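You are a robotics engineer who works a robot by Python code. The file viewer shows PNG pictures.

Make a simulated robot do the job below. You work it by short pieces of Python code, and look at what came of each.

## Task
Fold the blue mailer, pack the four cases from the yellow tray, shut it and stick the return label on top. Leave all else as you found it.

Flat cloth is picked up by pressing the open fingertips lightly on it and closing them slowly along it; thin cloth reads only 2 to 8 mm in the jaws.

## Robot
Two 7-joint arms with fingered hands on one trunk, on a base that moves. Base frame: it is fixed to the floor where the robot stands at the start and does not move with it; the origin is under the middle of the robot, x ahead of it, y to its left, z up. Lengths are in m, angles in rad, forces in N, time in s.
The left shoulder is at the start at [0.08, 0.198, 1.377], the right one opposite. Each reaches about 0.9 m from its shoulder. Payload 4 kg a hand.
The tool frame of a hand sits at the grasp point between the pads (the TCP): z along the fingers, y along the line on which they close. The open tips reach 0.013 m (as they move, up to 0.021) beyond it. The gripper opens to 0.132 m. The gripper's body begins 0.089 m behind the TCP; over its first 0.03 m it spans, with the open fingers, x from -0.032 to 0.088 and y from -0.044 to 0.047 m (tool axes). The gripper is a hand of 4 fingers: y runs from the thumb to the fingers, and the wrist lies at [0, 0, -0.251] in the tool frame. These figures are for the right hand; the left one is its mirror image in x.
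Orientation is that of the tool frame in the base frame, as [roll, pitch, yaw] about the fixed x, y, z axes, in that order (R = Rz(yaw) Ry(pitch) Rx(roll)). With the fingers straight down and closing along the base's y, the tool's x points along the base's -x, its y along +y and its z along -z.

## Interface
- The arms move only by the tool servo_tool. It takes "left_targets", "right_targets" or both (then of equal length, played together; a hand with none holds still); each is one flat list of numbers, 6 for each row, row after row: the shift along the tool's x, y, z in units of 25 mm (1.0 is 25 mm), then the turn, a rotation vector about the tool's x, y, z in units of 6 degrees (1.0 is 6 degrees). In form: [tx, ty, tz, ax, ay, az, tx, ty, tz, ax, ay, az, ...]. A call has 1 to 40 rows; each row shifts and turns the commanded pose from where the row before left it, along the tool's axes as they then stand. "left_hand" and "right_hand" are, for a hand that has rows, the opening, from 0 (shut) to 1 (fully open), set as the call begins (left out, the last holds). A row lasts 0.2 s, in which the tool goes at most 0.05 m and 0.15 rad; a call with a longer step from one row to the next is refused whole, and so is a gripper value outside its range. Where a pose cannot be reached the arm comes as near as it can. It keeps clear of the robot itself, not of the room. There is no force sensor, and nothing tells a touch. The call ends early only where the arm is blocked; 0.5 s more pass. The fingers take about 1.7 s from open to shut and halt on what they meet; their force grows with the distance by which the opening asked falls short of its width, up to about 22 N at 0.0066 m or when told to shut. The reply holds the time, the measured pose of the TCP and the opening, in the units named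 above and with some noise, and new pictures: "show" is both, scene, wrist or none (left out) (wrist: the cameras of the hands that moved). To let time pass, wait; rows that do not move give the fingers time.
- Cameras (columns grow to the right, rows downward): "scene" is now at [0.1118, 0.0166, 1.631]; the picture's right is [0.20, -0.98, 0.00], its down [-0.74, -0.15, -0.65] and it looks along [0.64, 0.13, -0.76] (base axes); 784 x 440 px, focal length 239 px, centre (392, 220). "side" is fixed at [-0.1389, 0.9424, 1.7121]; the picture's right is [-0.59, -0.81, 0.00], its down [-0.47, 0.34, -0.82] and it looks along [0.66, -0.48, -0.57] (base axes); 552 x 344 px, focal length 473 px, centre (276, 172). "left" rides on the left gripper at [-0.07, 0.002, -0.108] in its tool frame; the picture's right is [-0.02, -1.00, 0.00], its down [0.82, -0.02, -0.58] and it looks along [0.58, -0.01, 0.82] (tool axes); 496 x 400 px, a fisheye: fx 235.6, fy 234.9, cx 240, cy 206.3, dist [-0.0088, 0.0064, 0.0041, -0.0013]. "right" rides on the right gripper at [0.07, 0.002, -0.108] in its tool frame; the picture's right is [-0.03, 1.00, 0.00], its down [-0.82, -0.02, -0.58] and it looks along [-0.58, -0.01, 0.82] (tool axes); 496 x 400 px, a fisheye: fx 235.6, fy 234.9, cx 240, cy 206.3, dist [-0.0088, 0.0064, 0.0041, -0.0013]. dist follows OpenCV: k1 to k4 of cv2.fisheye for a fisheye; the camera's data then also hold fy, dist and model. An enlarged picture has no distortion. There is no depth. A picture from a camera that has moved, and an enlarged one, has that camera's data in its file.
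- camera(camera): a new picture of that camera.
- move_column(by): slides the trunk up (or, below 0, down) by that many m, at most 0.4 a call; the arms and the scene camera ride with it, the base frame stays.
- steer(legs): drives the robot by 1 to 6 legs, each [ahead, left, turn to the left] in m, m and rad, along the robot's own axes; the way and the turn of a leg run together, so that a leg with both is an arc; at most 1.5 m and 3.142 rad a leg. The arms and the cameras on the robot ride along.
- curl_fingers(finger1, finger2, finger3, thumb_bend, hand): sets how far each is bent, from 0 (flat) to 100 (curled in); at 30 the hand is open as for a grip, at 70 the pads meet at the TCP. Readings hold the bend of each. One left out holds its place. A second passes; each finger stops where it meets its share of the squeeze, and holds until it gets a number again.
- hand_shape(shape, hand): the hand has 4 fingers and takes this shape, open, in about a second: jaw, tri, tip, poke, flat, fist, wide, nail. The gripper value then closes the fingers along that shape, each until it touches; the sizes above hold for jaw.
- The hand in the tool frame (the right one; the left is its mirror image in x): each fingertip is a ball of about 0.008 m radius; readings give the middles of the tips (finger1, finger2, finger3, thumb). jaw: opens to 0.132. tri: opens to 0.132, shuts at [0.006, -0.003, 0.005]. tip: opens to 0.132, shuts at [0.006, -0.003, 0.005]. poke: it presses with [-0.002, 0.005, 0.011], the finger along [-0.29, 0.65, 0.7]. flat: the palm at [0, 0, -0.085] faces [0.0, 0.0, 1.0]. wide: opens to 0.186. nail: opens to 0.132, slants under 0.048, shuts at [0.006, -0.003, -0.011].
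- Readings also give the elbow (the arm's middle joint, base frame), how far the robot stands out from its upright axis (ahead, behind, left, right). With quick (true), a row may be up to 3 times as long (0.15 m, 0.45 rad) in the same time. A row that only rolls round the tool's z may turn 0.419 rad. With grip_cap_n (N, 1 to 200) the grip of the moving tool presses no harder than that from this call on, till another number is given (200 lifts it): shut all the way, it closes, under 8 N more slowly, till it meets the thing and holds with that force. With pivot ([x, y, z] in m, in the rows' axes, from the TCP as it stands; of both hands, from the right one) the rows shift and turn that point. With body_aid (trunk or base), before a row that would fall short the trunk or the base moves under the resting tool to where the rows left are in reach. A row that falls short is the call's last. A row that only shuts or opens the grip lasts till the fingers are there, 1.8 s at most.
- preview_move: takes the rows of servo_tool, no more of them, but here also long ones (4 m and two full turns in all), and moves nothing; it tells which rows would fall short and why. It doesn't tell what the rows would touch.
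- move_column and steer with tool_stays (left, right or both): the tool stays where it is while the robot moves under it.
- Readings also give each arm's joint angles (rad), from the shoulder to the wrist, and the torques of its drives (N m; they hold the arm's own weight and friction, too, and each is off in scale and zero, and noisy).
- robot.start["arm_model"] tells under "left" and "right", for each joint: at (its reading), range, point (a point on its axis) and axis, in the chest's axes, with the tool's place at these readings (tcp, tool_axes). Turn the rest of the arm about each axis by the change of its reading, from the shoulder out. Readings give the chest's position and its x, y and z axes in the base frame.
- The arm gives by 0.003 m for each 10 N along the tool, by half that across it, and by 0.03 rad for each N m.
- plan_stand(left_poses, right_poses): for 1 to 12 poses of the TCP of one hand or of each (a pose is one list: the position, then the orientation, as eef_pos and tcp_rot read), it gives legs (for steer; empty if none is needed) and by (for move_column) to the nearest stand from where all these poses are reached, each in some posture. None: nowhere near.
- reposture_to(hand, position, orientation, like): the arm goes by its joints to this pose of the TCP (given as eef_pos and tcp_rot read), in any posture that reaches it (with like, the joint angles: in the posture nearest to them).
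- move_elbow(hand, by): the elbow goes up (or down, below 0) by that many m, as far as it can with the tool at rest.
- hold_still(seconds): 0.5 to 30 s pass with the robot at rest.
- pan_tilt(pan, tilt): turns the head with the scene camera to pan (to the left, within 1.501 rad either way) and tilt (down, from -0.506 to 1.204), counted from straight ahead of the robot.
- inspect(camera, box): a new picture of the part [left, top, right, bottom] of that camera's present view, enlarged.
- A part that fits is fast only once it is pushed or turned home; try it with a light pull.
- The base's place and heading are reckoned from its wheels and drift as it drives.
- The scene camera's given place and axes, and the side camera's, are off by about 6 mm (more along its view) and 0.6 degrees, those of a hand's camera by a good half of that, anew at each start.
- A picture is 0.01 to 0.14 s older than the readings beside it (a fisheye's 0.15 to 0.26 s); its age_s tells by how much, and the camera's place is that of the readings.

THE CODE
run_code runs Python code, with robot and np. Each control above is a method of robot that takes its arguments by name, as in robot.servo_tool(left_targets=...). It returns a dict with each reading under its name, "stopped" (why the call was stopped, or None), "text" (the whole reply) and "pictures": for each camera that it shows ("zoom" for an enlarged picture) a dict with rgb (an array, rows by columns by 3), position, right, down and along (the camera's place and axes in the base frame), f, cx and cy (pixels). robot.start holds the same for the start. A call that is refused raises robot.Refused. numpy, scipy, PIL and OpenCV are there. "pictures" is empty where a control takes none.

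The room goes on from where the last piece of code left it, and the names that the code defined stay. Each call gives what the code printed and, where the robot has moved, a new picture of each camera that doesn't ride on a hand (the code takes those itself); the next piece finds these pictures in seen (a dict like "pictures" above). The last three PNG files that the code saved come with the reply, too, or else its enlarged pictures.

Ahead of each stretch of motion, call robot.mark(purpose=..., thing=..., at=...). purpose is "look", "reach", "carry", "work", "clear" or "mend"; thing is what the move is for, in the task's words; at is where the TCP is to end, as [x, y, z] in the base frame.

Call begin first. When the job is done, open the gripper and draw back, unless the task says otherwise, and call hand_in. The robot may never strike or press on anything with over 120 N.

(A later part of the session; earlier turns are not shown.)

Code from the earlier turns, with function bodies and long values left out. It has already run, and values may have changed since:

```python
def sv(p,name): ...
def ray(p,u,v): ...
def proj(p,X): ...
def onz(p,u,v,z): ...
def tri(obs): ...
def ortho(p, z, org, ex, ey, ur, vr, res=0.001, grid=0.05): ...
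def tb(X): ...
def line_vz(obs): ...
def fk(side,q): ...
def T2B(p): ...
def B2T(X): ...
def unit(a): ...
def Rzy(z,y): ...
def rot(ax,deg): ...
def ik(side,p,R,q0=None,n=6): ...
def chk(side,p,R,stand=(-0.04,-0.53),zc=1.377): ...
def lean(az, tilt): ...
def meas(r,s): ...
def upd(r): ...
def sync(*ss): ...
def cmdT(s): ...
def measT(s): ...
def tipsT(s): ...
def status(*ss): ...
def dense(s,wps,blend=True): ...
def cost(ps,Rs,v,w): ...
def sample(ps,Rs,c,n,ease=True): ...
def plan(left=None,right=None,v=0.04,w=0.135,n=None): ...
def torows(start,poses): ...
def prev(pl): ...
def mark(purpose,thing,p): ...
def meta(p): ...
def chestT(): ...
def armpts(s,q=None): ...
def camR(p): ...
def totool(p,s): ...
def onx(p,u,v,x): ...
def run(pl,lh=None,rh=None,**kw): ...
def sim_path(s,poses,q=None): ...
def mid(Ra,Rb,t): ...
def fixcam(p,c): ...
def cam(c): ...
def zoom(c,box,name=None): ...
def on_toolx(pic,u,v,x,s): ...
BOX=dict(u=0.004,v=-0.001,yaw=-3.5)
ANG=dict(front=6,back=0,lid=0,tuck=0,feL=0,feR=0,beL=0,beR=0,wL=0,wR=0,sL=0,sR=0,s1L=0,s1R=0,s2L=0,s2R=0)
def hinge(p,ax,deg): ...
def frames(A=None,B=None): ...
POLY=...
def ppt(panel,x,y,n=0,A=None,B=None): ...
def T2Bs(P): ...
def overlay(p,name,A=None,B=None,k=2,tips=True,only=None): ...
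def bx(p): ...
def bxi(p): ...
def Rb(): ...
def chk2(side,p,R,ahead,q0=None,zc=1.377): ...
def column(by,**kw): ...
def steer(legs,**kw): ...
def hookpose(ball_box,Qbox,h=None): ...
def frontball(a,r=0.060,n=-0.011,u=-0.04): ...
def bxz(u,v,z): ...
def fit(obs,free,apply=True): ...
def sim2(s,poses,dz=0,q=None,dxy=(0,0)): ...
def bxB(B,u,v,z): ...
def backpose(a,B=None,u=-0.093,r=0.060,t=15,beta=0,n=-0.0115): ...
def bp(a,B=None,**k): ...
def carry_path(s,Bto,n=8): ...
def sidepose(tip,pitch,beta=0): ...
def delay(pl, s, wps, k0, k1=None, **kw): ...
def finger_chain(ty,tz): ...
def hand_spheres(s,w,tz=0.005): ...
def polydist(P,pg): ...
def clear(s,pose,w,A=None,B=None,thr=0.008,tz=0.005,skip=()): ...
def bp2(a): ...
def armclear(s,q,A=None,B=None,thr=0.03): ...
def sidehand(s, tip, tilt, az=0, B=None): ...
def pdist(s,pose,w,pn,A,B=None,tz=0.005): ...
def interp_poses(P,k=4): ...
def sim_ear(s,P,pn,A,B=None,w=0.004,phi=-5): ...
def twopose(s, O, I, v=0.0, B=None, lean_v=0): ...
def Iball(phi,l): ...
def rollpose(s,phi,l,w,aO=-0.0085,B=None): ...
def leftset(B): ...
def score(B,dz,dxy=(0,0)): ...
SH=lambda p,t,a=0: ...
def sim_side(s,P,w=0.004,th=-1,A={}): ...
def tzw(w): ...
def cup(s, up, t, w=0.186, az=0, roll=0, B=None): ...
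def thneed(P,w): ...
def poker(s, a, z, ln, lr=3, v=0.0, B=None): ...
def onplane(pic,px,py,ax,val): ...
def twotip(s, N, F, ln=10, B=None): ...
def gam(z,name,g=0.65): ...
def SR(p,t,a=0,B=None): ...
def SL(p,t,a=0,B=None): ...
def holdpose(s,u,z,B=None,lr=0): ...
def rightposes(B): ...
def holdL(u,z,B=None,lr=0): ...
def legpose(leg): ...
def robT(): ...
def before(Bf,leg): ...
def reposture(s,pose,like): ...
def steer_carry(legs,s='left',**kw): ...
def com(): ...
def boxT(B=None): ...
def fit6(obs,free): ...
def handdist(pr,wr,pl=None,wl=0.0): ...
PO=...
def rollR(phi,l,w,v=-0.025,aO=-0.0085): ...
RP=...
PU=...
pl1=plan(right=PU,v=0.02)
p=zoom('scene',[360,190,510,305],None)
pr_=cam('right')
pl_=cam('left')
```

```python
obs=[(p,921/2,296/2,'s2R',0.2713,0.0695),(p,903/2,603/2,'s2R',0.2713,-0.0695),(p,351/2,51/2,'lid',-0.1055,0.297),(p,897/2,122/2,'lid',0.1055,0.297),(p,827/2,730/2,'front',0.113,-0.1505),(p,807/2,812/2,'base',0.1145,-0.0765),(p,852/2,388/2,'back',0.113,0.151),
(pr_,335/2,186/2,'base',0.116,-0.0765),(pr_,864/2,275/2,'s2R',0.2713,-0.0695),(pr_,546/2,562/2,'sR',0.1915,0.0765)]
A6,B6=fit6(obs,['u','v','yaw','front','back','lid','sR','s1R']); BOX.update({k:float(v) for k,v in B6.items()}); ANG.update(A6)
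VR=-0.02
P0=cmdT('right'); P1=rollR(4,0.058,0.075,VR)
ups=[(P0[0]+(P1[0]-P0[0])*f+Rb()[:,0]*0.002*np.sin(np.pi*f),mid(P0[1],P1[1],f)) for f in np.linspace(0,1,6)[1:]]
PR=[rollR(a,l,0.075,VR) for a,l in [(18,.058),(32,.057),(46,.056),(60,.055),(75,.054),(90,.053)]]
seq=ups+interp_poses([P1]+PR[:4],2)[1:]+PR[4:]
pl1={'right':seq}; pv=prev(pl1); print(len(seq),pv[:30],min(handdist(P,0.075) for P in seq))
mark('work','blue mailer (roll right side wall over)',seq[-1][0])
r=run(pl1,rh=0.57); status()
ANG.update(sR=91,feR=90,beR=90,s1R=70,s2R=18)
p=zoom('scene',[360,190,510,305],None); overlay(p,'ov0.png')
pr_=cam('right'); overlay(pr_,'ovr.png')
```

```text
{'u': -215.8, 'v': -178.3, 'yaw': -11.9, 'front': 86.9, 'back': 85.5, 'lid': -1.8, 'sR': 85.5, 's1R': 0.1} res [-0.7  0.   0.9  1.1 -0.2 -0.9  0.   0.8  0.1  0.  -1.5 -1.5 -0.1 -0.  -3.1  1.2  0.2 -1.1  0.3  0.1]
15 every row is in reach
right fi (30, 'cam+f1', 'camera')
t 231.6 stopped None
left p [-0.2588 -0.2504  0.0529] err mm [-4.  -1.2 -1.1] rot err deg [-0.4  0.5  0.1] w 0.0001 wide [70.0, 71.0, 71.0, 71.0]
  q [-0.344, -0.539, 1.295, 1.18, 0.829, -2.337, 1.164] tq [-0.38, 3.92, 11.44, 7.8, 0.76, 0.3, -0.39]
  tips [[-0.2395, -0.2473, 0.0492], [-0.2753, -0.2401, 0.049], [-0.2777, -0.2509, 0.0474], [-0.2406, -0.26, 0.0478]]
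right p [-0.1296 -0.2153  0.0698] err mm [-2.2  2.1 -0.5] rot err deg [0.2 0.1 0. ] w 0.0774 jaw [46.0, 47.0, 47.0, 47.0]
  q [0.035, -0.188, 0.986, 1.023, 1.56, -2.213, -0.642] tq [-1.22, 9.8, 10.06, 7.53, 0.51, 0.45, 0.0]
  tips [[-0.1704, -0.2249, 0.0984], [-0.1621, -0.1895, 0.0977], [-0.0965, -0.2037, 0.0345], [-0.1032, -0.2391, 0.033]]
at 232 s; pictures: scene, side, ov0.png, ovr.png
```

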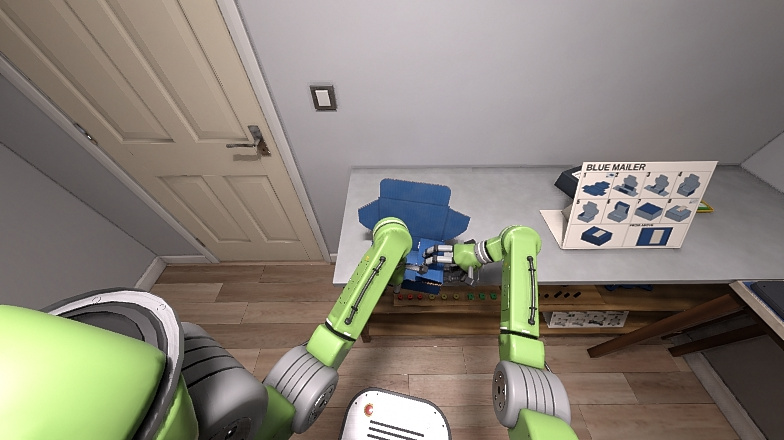

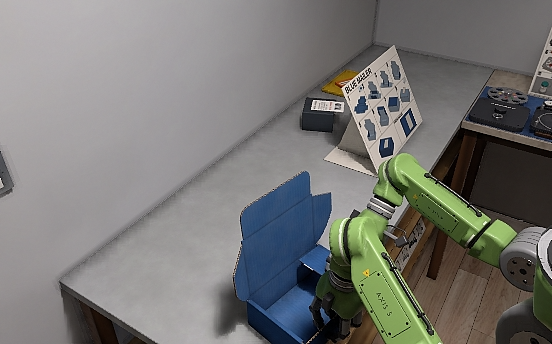

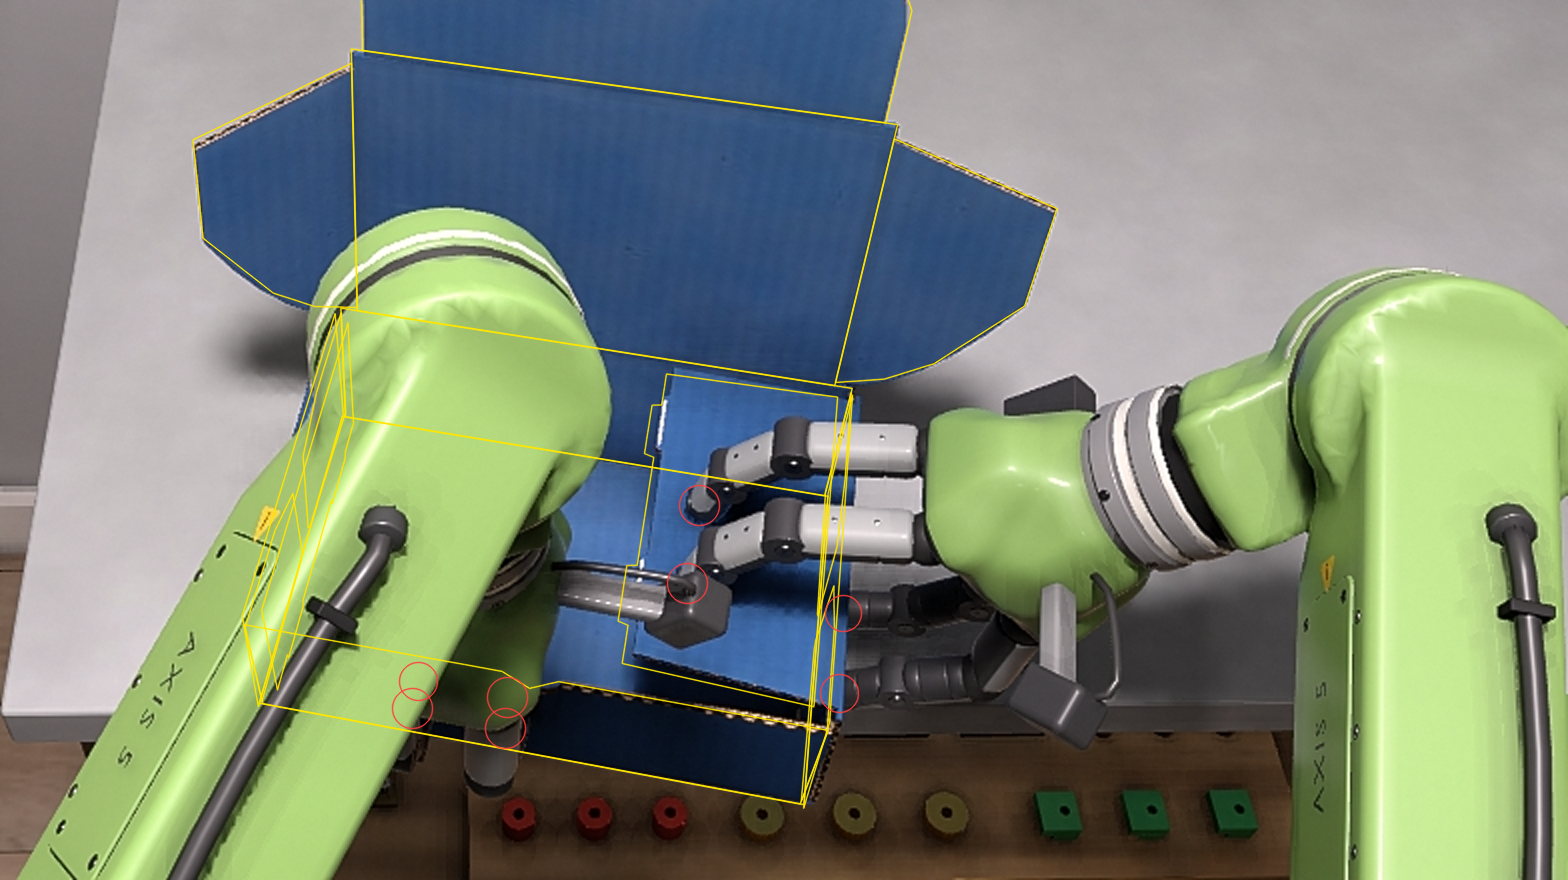

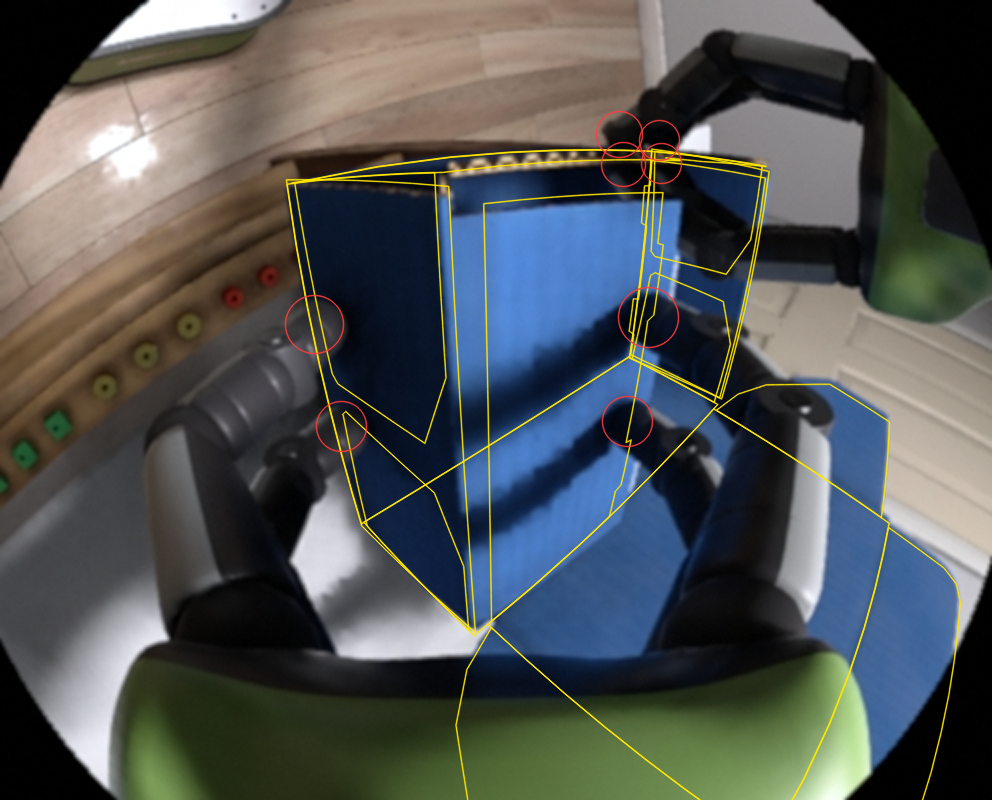

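```python
S1=[rollR(100,.053,.071,VR),rollR(112,.053,.063,VR),rollR(124,.053,.056,VR)]
S2=[rollR(138,.053,.046,VR),rollR(153,.052,.033,VR),rollR(167,.051,.021,VR),rollR(178,.05,.011,VR)]
for P in S1+S2: print(bxi(P[0]).round(3),np.degrees(np.arccos(-P[1][2,2])).round())
mark('work','blue mailer (roll right inner wall down)',S2[-1][0])
r=run({'right':S1},rh=0.425); status('right')
pr_=cam('right'); overlay(pr_,'ov1.png',{'s1R':75,'s2R':49})
e=measT('right')[0]-cmdT('right')[0]
if abs(e[2])<0.004:
    r=run({'right':S2+[S2[-1]]},rh=0.03,grip_cap_n=10); status()
    ANG.update(sR=90,s1R=65,s2R=115)
    print([bxi(t).round(4) for t in tipsT('right')])
    p=zoom('scene',[360,190,510,305],None); overlay(p,'ov0.png')
    pr_=cam('right'); overlay(pr_,'ovr.png')
```

```text
[ 0.094 -0.02   0.056] 39.0
[ 0.093 -0.02   0.051] 32.0
[ 0.095 -0.02   0.045] 28.0
[ 0.097 -0.02   0.038] 22.0
[ 0.102 -0.02   0.033] 16.0
[ 0.107 -0.02   0.029] 14.0
[ 0.112 -0.02   0.028] 12.0
t 233.0 stopped None
right p [-0.1274 -0.2153  0.0532] err mm [-0.1  2.1  0.6] rot err deg [ 0.   0.  -0.2] w 0.0552 jaw [54.0, 54.0, 54.0, 53.0]
  q [-0.094, -0.18, 1.012, 1.042, 1.307, -2.253, -0.534] tq [-1.15, 10.55, 9.95, 7.21, 0.6, 0.44, -0.03]
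  tips [[-0.1634, -0.2261, 0.0652], [-0.156, -0.1905, 0.0656], [-0.0959, -0.2034, 0.0322], [-0.1027, -0.2389, 0.0326]]
t 234.7 stopped None
left p [-0.2579 -0.2513  0.0534] err mm [-3.2 -2.1 -0.6] rot err deg [-0.5  0.2 -0.3] w 0.0001 wide [70.0, 71.0, 71.0, 71.0]
  q [-0.346, -0.538, 1.295, 1.18, 0.833, -2.337, 1.161] tq [1.07, 2.77, 10.24, 6.6, -0.96, -0.69, -0.14]
  tips [[-0.2386, -0.2482, 0.0498], [-0.2732, -0.2391, 0.0503], [-0.2768, -0.2517, 0.0478], [-0.2398, -0.261, 0.0484]]
right p [-0.1132 -0.2186  0.0354] err mm [-2.9  2.3 -0.8] rot err deg [ 0.1  0.2 -0.1] w 0.03 jaw [64.0, 64.0, 66.0, 62.0]
  q [-0.211, -0.147, 1.007, 1.025, 1.063, -2.318, -0.449] tq [0.96, 11.52, 11.53, 8.23, -0.76, -0.34, -0.01]
  tips [[-0.1353, -0.2316, 0.0371], [-0.1286, -0.1974, 0.0368], [-0.0937, -0.2036, 0.0288], [-0.1013, -0.2404, 0.0281]]
[array([ 0.0897, -0.0356,  0.0291]), array([ 0.0893, -0.0007,  0.0288]), array([0.1247, 0.0005, 0.0208]), array([ 0.1248, -0.0371,  0.0201])]
at 235 s; pictures: scene, side, ov1.png, ov0.png, ovr.png
```

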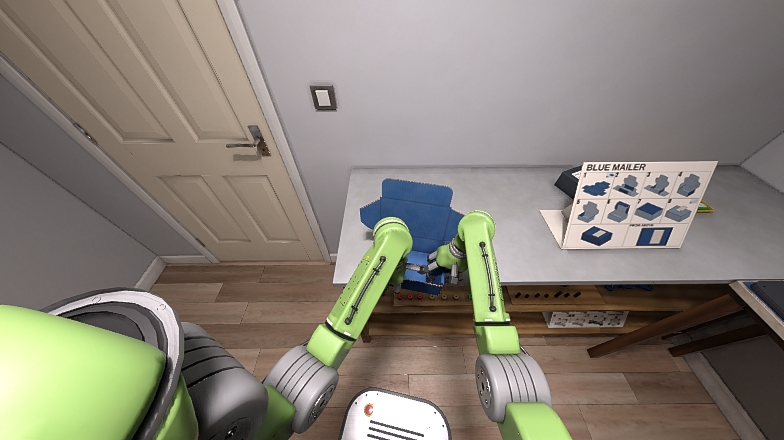

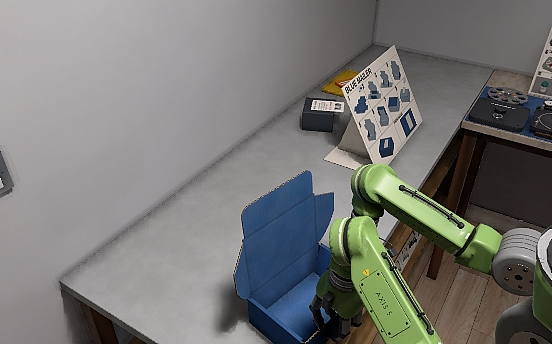

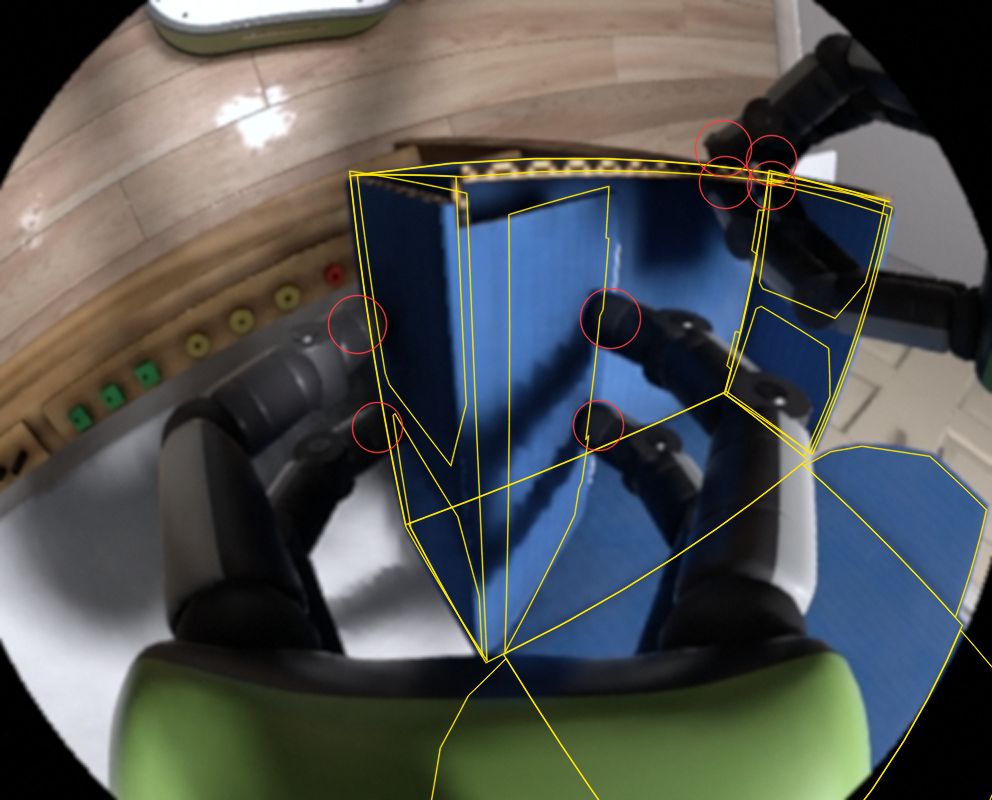

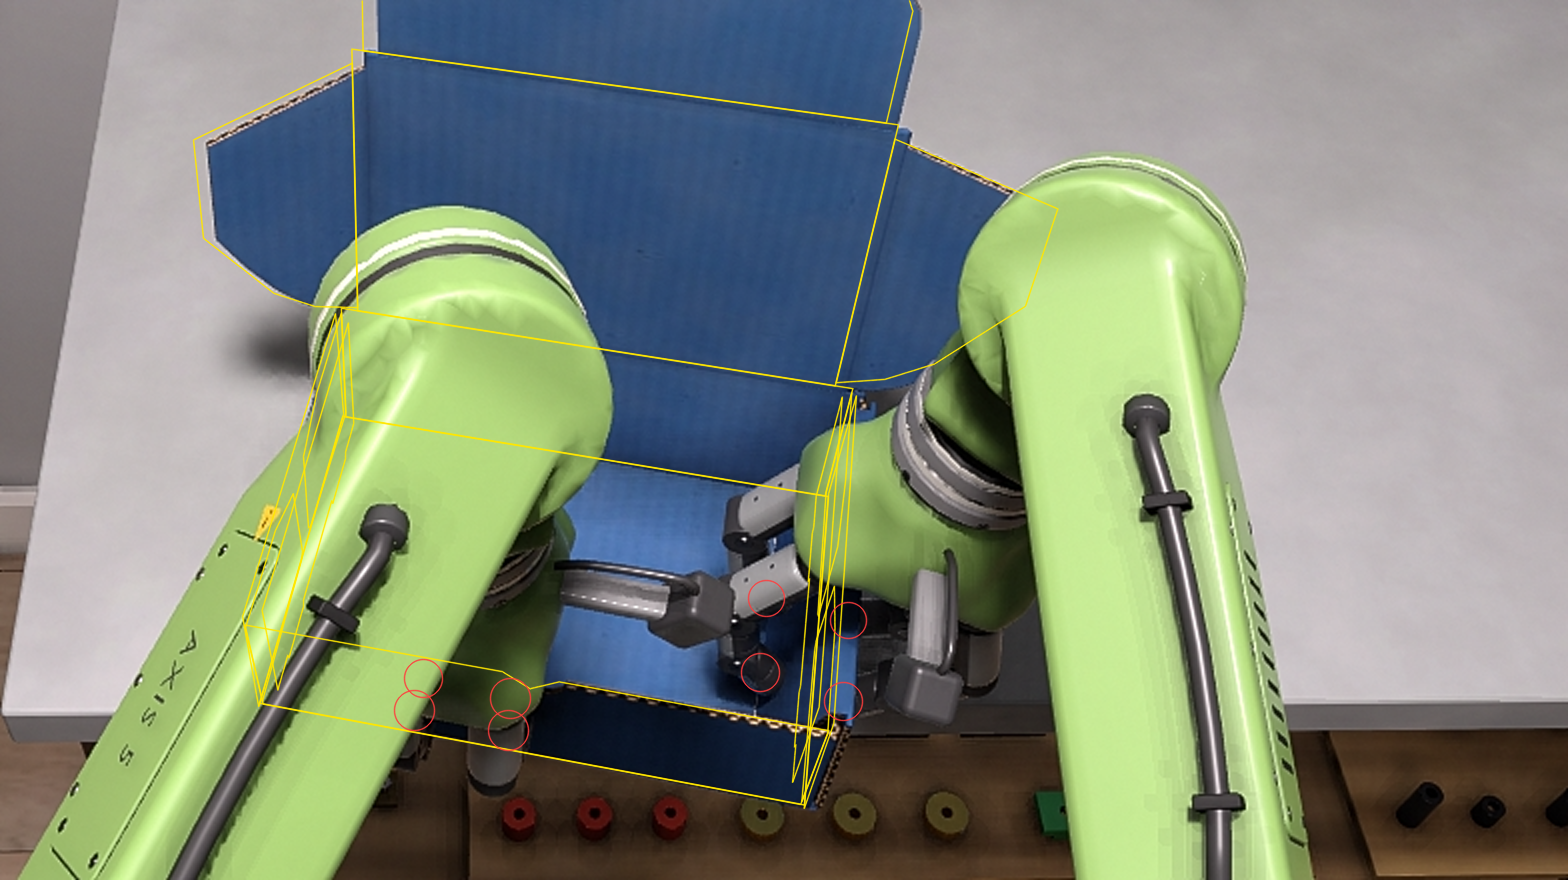

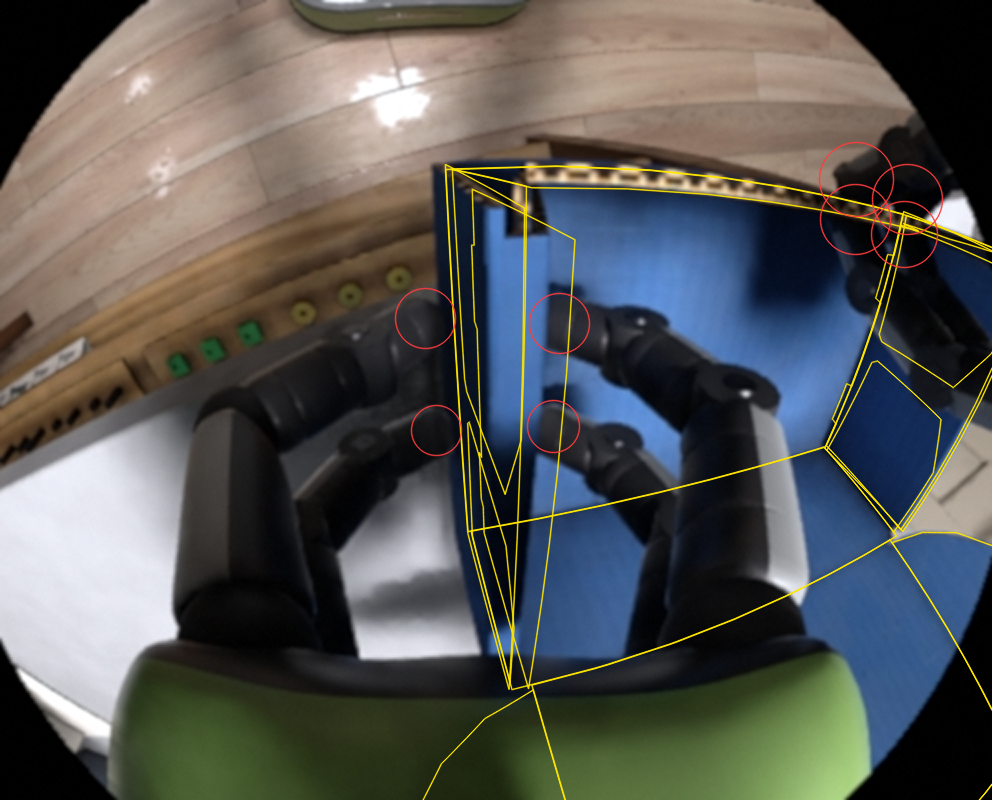

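```python
pR,QR=cmdT('right'); Pn=(pR+Rb()@[0.003,0,-0.002],mid(QR,SR((0,0,0),0)[1],0.35))
mark('work','blue mailer (press right inner wall out)',Pn[0])
r=run({'right':[Pn,Pn,Pn,Pn]},rh=0.0,grip_cap_n=22); status()
print([bxi(t).round(4) for t in tipsT('right')])
pr_=cam('right'); overlay(pr_,'ovr.png')
z1=zoom('right',[190,60,330,200],None); gam(z1,'z1.png')
pl_=cam('left'); overlay(pl_,'ovl.png')
```

```text
t 236.1 stopped None
left p [-0.2593 -0.2509  0.0541] err mm [-4.5 -1.7  0.1] rot err deg [-0.5  0.3 -0.3] w 0.0001 wide [70.0, 71.0, 71.0, 70.0]
  q [-0.342, -0.541, 1.295, 1.182, 0.833, -2.337, 1.161] tq [0.46, 2.98, 10.1, 6.79, -0.4, -0.22, -0.18]
  tips [[-0.24, -0.2479, 0.0505], [-0.2746, -0.2387, 0.051], [-0.2782, -0.2514, 0.0485], [-0.243, -0.2599, 0.0481]]
right p [-0.1087 -0.2203  0.0327] err mm [-1.3  1.3 -1.5] rot err deg [ 0.1 -0.1 -0.2] w 0.0192 jaw [70.0, 70.0, 70.0, 65.0]
  q [-0.243, -0.138, 1.007, 1.014, 1.0, -2.339, -0.419] tq [0.02, 12.09, 11.71, 8.08, -0.07, -0.11, -0.07]
  tips [[-0.1227, -0.2355, 0.0318], [-0.1146, -0.2004, 0.0321], [-0.0953, -0.2045, 0.0292], [-0.1028, -0.2395, 0.0306]]
[array([ 0.1029, -0.0368,  0.0238]), array([ 0.1035, -0.0008,  0.0241]), array([ 0.1233, -0.0008,  0.0212]), array([ 0.1232, -0.0366,  0.0226])]
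at 236 s; pictures: scene, side, ovr.png, z1.png, ovl.png
```

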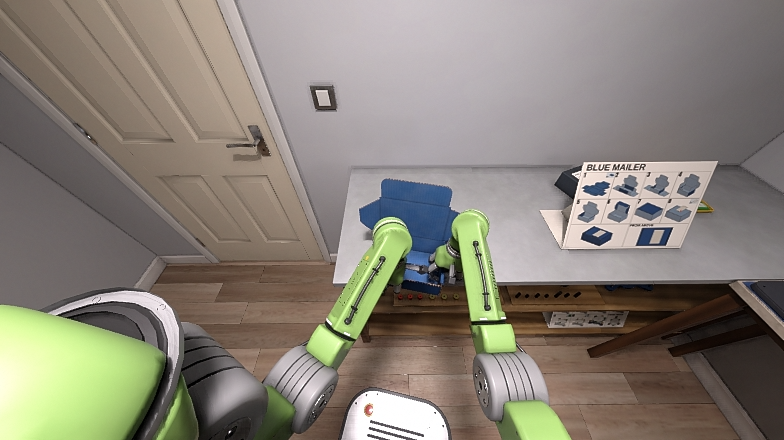

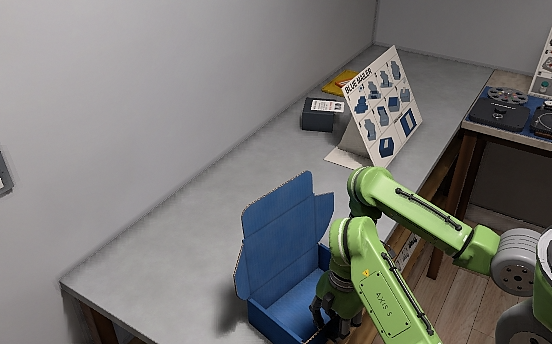

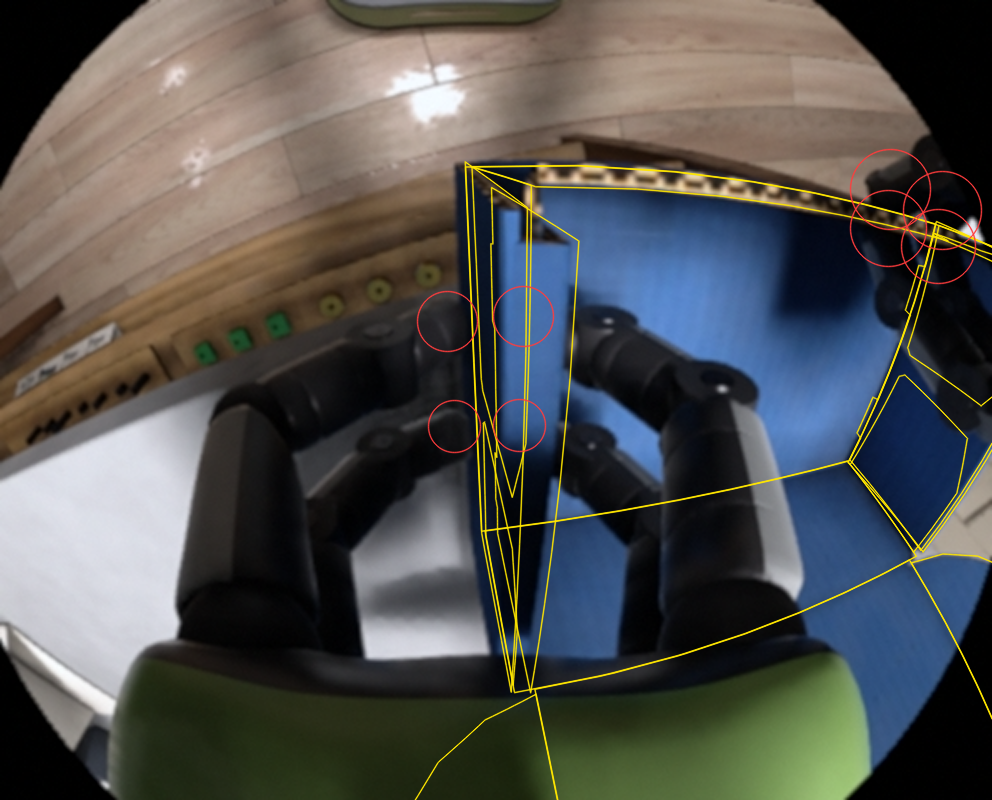

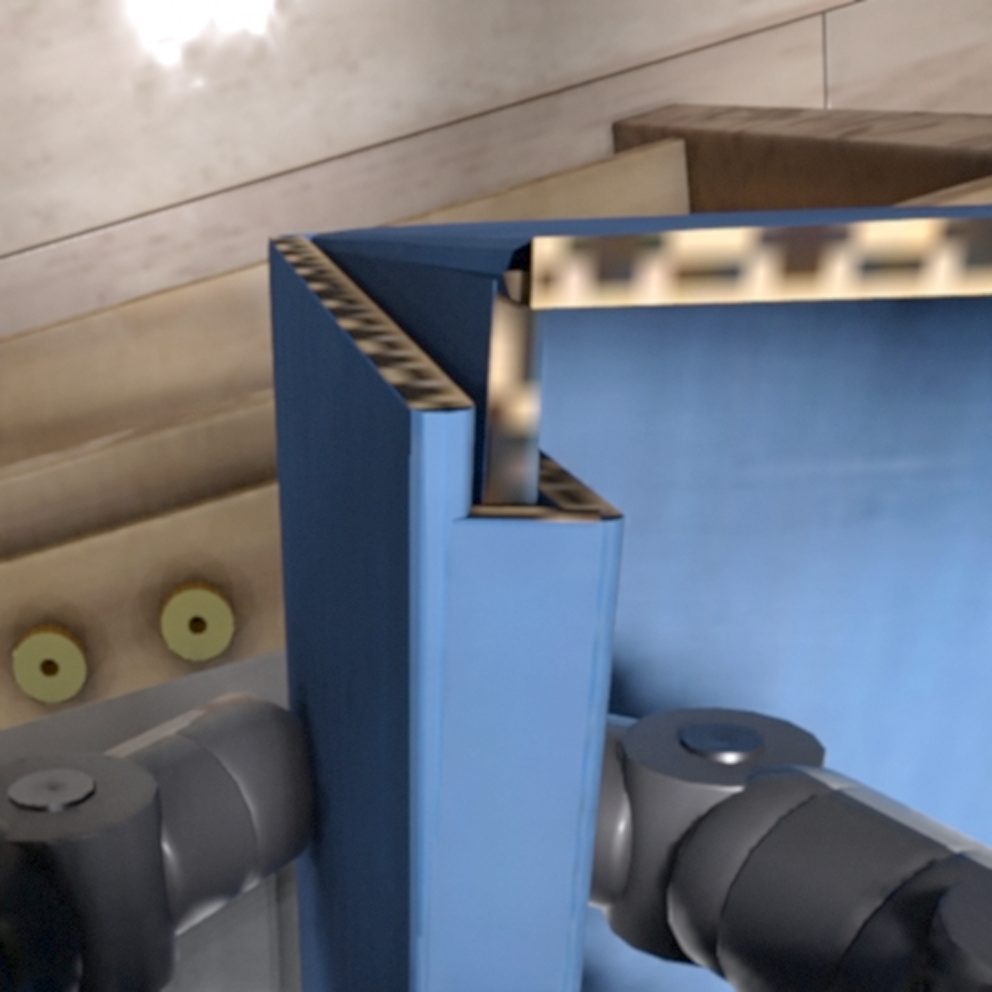

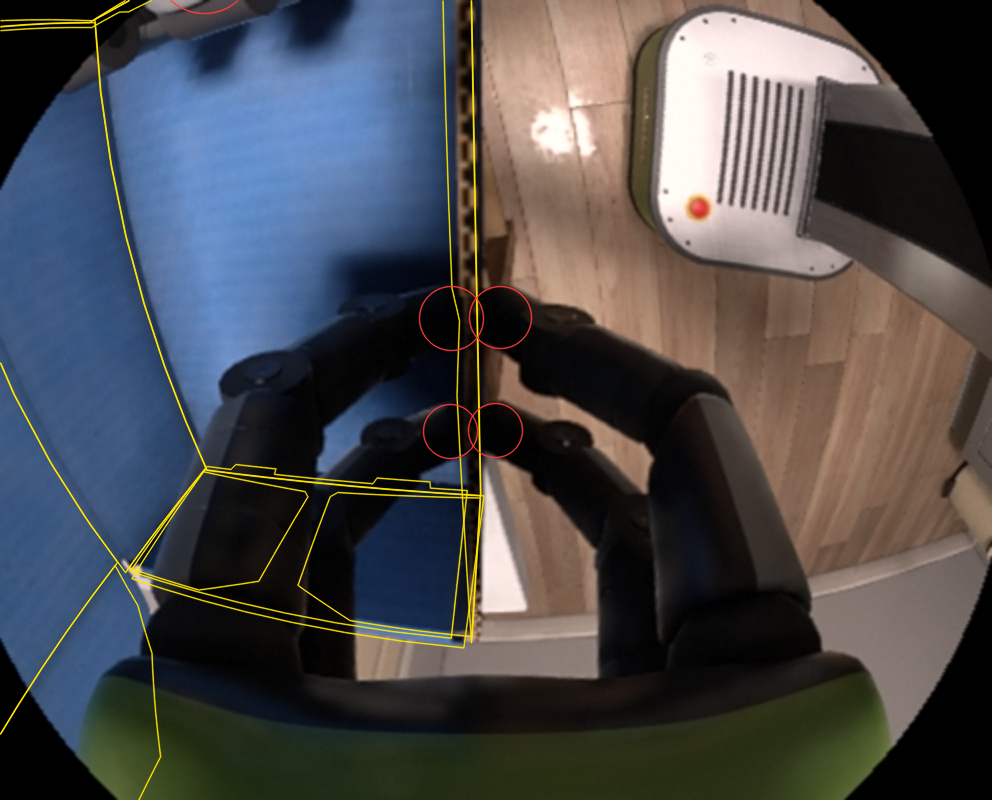

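```python
import inspect as _i
print(BOX,ANG)
print(POLY.keys())
status()
```

```text
{'u': -0.21576760849480597, 'v': -0.17827409294306046, 'yaw': -11.917931227582779} {'front': np.float64(86.92191138955462), 'back': np.float64(85.50488059188606), 'lid': np.float64(-1.7516923732210146), 'tuck': np.float64(0.13207240777269796), 'feL': 90, 'feR': 90, 'beL': 90, 'beR': 90, 'wL': np.float64(30.93944866640303), 'wR': np.float64(0.8159783966181346), 'sL': 90, 'sR': 90, 's1L': 90, 's1R': 65, 's2L': 90, 's2R': 115}
dict_keys(['base', 'front', 'back', 'lid', 'tuck', 'feL', 'beL', 'wL', 'sL', 's2L', 'feR', 'beR', 'wR', 'sR', 's2R'])
t 236.1 stopped None
left p [-0.2593 -0.2509  0.0541] err mm [-4.5 -1.7  0.1] rot err deg [-0.5  0.3 -0.3] w 0.0001 wide [70.0, 71.0, 71.0, 70.0]
  q [-0.342, -0.541, 1.295, 1.182, 0.833, -2.337, 1.161] tq [0.46, 2.98, 10.1, 6.79, -0.4, -0.22, -0.18]
  tips [[-0.24, -0.2479, 0.0505], [-0.2746, -0.2387, 0.051], [-0.2782, -0.2514, 0.0485], [-0.243, -0.2599, 0.0481]]
right p [-0.1087 -0.2203  0.0327] err mm [-1.3  1.3 -1.5] rot err deg [ 0.1 -0.1 -0.2] w 0.0192 jaw [70.0, 70.0, 70.0, 65.0]
  q [-0.243, -0.138, 1.007, 1.014, 1.0, -2.339, -0.419] tq [0.02, 12.09, 11.71, 8.08, -0.07, -0.11, -0.07]
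  tips [[-0.1227, -0.2355, 0.0318], [-0.1146, -0.2004, 0.0321], [-0.0953, -0.2045, 0.0292], [-0.1028, -0.2395, 0.0306]]
at 236 s; pictures: none, as the robot has not moved
```

```python
z1=zoom('scene',[330,165,530,335],'z1.png')
z2=zoom('right',[150,40,370,220],'z2.png')
pr=cam('right')
from PIL import Image
Image.fromarray(pr['rgb']).save('r.png')
```

```text
at 236 s; pictures: z1.png, z2.png, r.png
```

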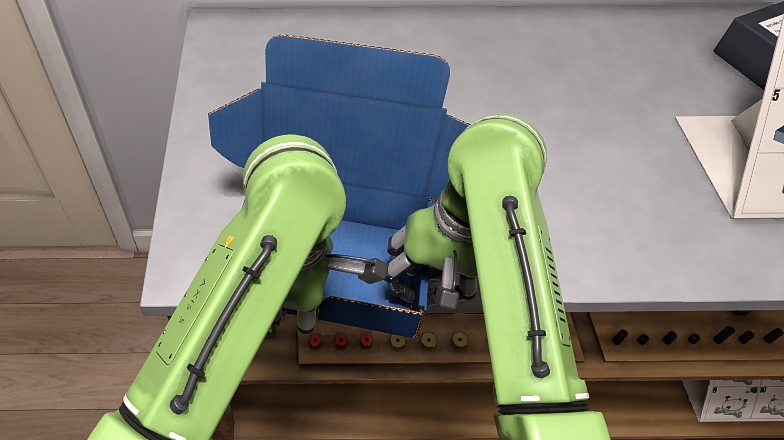

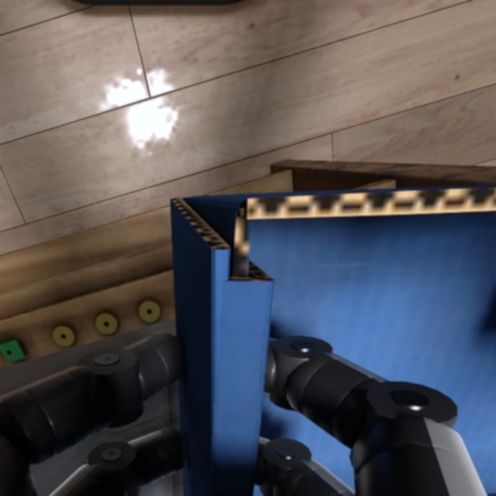

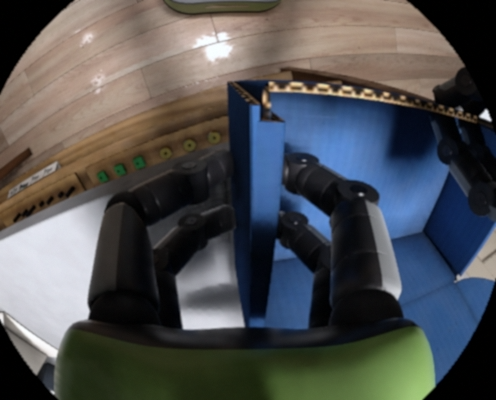

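```python
z2=zoom('right',[215,70,305,150],'z2.png')
ps=cam('side')
P=bx([0.11,0,0.04])
print(proj(ps,P))
x,y=proj(ps,P)
z3=zoom('side',[x-50,y-35,x+50,y+35],'z3.png')
pl_=cam('left')
Image.fromarray(pl_['rgb']).save('l.png')
```

```text
[558.0173 471.079 ]
Traceback (most recent call last):
  File "code159", line 7, in <module>
    z3=zoom('side',[x-50,y-35,x+50,y+35],'z3.png')
  File "code30", line 12, in zoom
    p=robot.inspect(camera=c,box=[int(b) for b in box])['pictures']['zoom']
      ~~~~~~~~~~~~~^^^^^^^^^^^^^^^^^^^^^^^^^^^^^^^^^^^^
Refused: 436 is not a number from 0 to 344
at 236 s; pictures: z2.png
```

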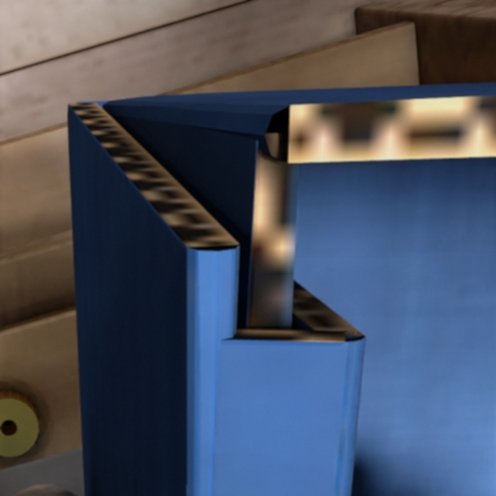

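```python
print({k:(np.round(v,4) if not k=='rgb' else None) for k,v in z2.items()})
print(bxi(B2T(z2['position'])))
for nm,(x,y) in dict(ow_bot_out=(70,103),ow_top_out=(188,248),ow_top_in=(238,248),sp_out=(224,339),sp_in=(363,339),sp_in2=(345,340),fw_top_a=(290,163),fw_top_b=(495,157)).items():
    print(nm,[np.round(onplane(z2,x,y,1,vv),4) for vv in (-0.075,-0.0725)], np.round(onplane(z2,x,y,2,0.082),4))
print(POLY['sR'],POLY['s2R'])
pl_=cam('left')
Image.fromarray(pl_['rgb']).save('l.png')
```

```text
{'position': array([0.3049, 0.3344, 0.9997]), 'right': array([-0.1339,  0.982 ,  0.133 ]), 'down': array([0.8201, 0.0343, 0.5712]), 'along': array([ 0.5563,  0.1855, -0.81  ]), 'f': np.float64(1120.3), 'cx': np.float64(134.8), 'cy': np.float64(764.8), 'age_s': np.float64(0.186), 'rgb': None}
[ 0.1282 -0.0877  0.1367]
ow_bot_out [array([ 0.1159, -0.075 , -0.0155]), array([ 0.1134, -0.0725, -0.0454])] [ 0.1238 -0.0832  0.082 ]
ow_top_out [array([ 0.1168, -0.075 ,  0.0705]), array([ 0.1145, -0.0725,  0.0576])] [ 0.1187 -0.0772  0.082 ]
ow_top_in [array([ 0.1141, -0.075 ,  0.0714]), array([ 0.1113, -0.0725,  0.0585])] [ 0.1164 -0.0771  0.082 ]
sp_out [array([ 0.1185, -0.075 ,  0.0892]), array([ 0.1166, -0.0725,  0.0799])] [ 0.117  -0.0731  0.082 ]
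sp_in [array([ 0.113 , -0.075 ,  0.0907]), array([ 0.11  , -0.0725,  0.0816])] [ 0.1101 -0.0726  0.082 ]
sp_in2 [array([ 0.1137, -0.075 ,  0.0906]), array([ 0.1109, -0.0725,  0.0816])] [ 0.111  -0.0726  0.082 ]
fw_top_a [array([ 0.1036, -0.075 ,  0.0412]), array([ 0.0988, -0.0725,  0.0224])] [ 0.1141 -0.0804  0.082 ]
fw_top_b [array([ 0.0882, -0.075 ,  0.0439]), array([ 0.0803, -0.0725,  0.0257])] [ 0.1046 -0.0802  0.082 ]
[(0.1145, -0.0765), (0.1915, -0.0765), (0.1915, 0.0765), (0.1145, 0.0765)] [(0.1983, -0.0725), (0.2713, -0.0695), (0.2713, -0.053), (0.2753, -0.052), (0.2753, -0.027), (0.2713, -0.026), (0.2713, 0.026), (0.2753, 0.027), (0.2753, 0.052), (0.2713, 0.053), (0.2713, 0.0695), (0.1983, 0.0725)]
at 236 s; pictures: l.png
```

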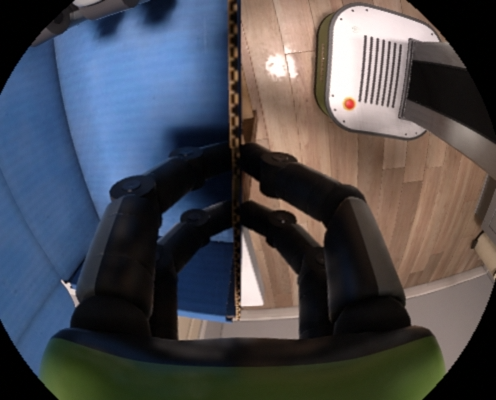

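```python
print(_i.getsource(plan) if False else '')
def RB(R): return rot([0,0,1],BOX['yaw'])@R
try: print(rot([0,0,1],90))
except Exception as e: print('rot',e)
print(Rb)
print(Rb() if callable(Rb) else '')
pL,RL=cmdT('left'); print(bxi(pL), RL)
pR_,RR_=measT('right'); print(bxi(pR_),RR_)
```

```text
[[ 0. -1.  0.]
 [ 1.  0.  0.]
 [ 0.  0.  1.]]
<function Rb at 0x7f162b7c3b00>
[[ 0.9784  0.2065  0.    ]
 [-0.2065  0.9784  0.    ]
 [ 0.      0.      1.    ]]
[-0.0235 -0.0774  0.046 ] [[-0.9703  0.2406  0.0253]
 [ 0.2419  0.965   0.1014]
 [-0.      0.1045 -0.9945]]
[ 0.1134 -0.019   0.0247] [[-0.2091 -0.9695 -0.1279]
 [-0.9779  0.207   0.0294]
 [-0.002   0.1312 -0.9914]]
at 236 s; pictures: none, as the robot has not moved
```

```python
def pressL(P,ln=50,az=0):
    s,c=np.sin(np.radians(ln)),np.cos(np.radians(ln))
    Rx_=rot([0,0,1],az)@Rzy(np.array([s,0,-c]),np.array([0,1.,0]))
    R=Rb()@Rx_
    return (bx(P)-R@np.array([0.018,0,0.005]),R)
ANG['s1R']=80; ANG['s2R']=100
up=(bx([-0.02,-0.072,0.112]),Rb()@Rzy(np.array([np.sin(0.2),0.05,-np.cos(0.2)]),np.array([0,1.,0])))
up0=(bx([-0.0235,-0.0774,0.085]),RL)
for ln,az in [(45,0),(50,0),(55,0),(50,10),(50,20),(50,-10)]:
    w1=pressL([0.06,0.03,0.115],ln,az)
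    w2=pressL([0.1115,0.044,0.10],ln,az); w3=pressL([0.1115,0.044,0.085],ln,az)
    pl=plan(left=[up0,up,w1,w2,w3])
    print(ln,az,prev(pl)[:100],handdist(measT('right'),0.0,w3,0.0),clear('left',w3,0.0))
```

```text
45 0 every row is in reach
left fingertips at the last pose, as now bent (base frame): [[0.442, 0.351, 0. (-19, 'body', 'cam-f0') {'lid': ('far+f0', -5), 'tuck': ('wrist', -1), 'beR': ('far-tip', 4), 'wR': ('cam+f1', -2), 'sR': ('far+tip', 1), 's2R': ('far+tip', 0)}
50 0 every row is in reach
left fingertips at the last pose, as now bent (base frame): [[0.441, 0.354, 0. (-15, 'body', 'cam-f0') {'lid': ('far+f0', -5), 'tuck': ('wrist', -3), 'beR': ('far-tip', 4), 'wR': ('cam+f1', 0), 'sR': ('far+tip', 1), 's2R': ('far-tip', 0)}
55 0 every row is in reach
left fingertips at the last pose, as now bent (base frame): [[0.441, 0.356, 0. (-13, 'body', 'cam-f1') {'lid': ('far+f0', -6), 'tuck': ('wrist', -5), 'wL': ('wrist', 4), 'beR': ('far-tip', 4), 'wR': ('cam+f1', 2), 'sR': ('far+tip', 1), 's2R': ('far-tip', 0)}
50 10 every row is in reach
left fingertips at the last pose, as now bent (base frame): [[0.445, 0.356, 0. (-21, 'body', 'cam-f0') {'lid': ('cam+f1', 1), 'beR': ('far-tip', 4), 'wR': ('cam+f1', 4), 'sR': ('far-tip', 0), 's2R': ('far+tip', -1)}
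50 20 every row is in reach
left fingertips at the last pose, as now bent (base frame): [[0.448, 0.359, 0. (-20, 'body', 'cam-f0') {'lid': ('cam+f1', 4), 'beR': ('far-tip', 4), 'wR': ('cam+f1', 6), 'sR': ('far-tip', 0), 's2R': ('far+tip', -1)}
50 -10 every row is in reach
left fingertips at the last pose, as now bent (base frame): [[0.437, 0.352, 0. (-12, 'body', 'cam-f1') {'lid': ('body', -15), 'tuck': ('wrist', -35), 'wL': ('wrist', 4), 'beR': ('far+tip', 4), 'wR': ('cam+f1', -4), 'sR': ('far+tip', 0), 's2R': ('far-tip', -1)}
at 236 s; pictures: scene, side
```

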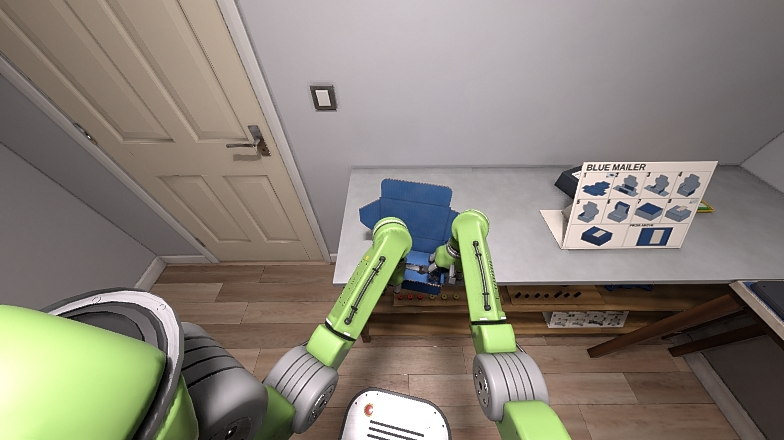

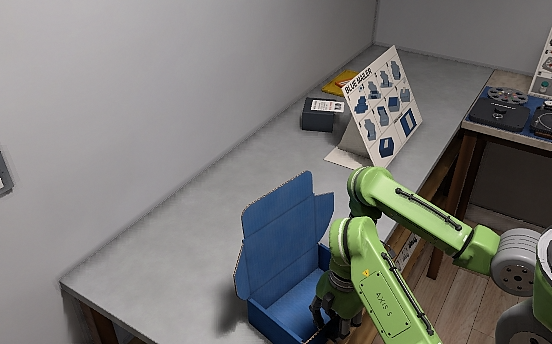

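```python
z3=zoom('side',[270,255,385,344],'z3.png')
overlay(z3,'o3.png',k=1)
```

```text
at 236 s; pictures: z3.png, o3.png
```

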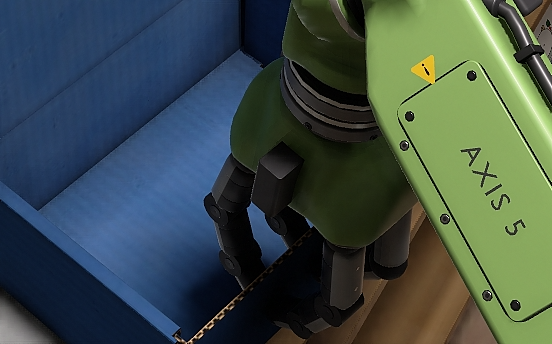

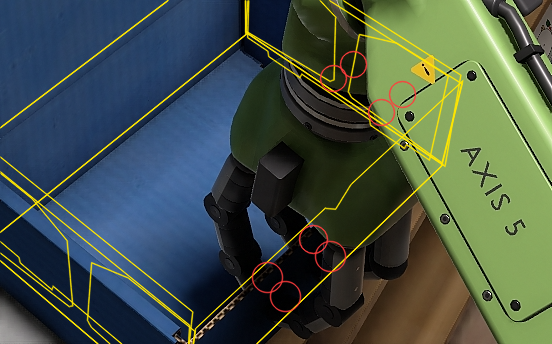

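```python
mark('work','right side wall of the blue mailer',cmdT('right')[0])
r=run({'right':[cmdT('right')]},rh=0.2)
status('right')
z2=zoom('right',[150,40,370,260],'z2.png')
z1=zoom('right',[215,70,305,150],'z1.png')
```

```text
t 237.2 stopped None
right p [-0.1086 -0.22    0.0331] err mm [-1.2  1.6 -1.1] rot err deg [ 0.3  0.1 -0.1] w 0.0241 jaw [68.0, 68.0, 68.0, 64.0]
  q [-0.243, -0.136, 1.007, 1.016, 1.002, -2.339, -0.422] tq [-0.23, 12.1, 11.09, 8.04, 0.03, 0.14, -0.03]
  tips [[-0.1265, -0.2354, 0.0328], [-0.1183, -0.1997, 0.0334], [-0.0923, -0.2049, 0.0291], [-0.0998, -0.2395, 0.0297]]
at 237 s; pictures: scene, side, z2.png, z1.png
```

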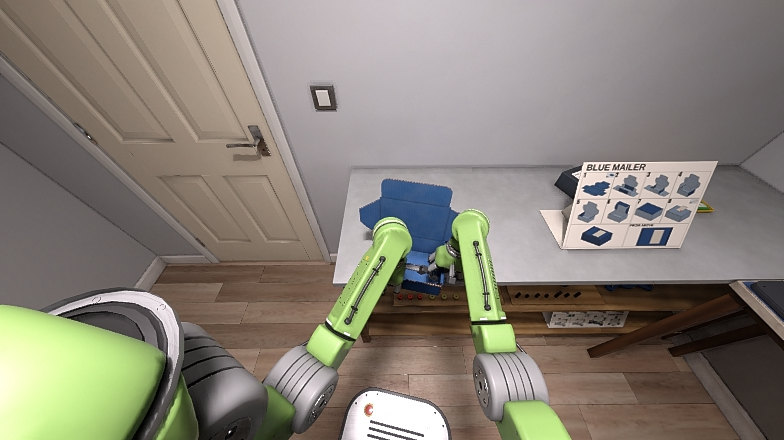

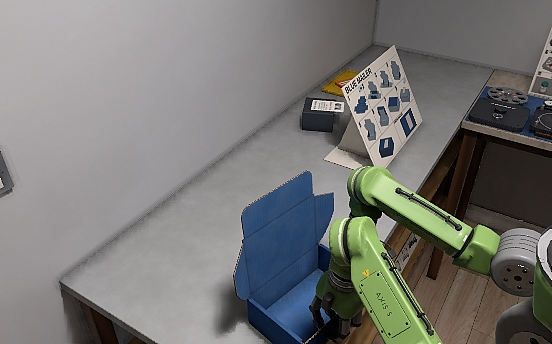

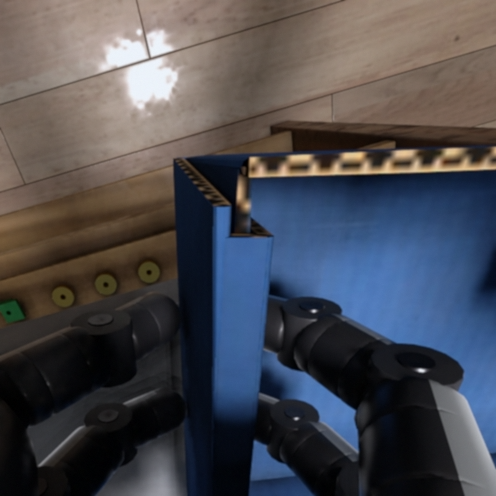

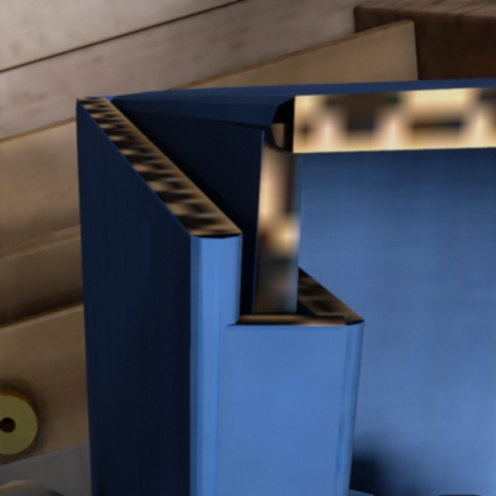

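```python
p,R=cmdT('right')
tg=(p+np.array([0,0,0.012]),R)
mark('work','right side wall of the blue mailer',tg[0])
pl=plan(right=[tg],n=3)
r=run(pl,rh=0.36)
status('right')
z2=zoom('right',[150,40,370,260],'z2.png')
z1=zoom('right',[215,70,305,150],'z1.png')
```

```text
t 238.2 stopped None
right p [-0.109  -0.2188  0.046 ] err mm [-1.6  2.8 -0.2] rot err deg [ 0.3  0.1 -0.1] w 0.0457 jaw [56.0, 56.0, 56.0, 56.0]
  q [-0.243, -0.145, 1.047, 1.005, 1.028, -2.377, -0.393] tq [-0.41, 12.49, 11.08, 7.71, 0.1, 0.1, -0.01]
  tips [[-0.1436, -0.2298, 0.0443], [-0.1353, -0.1946, 0.0454], [-0.0762, -0.2077, 0.0373], [-0.0838, -0.2425, 0.0377]]
at 238 s; pictures: scene, side, z2.png, z1.png
```

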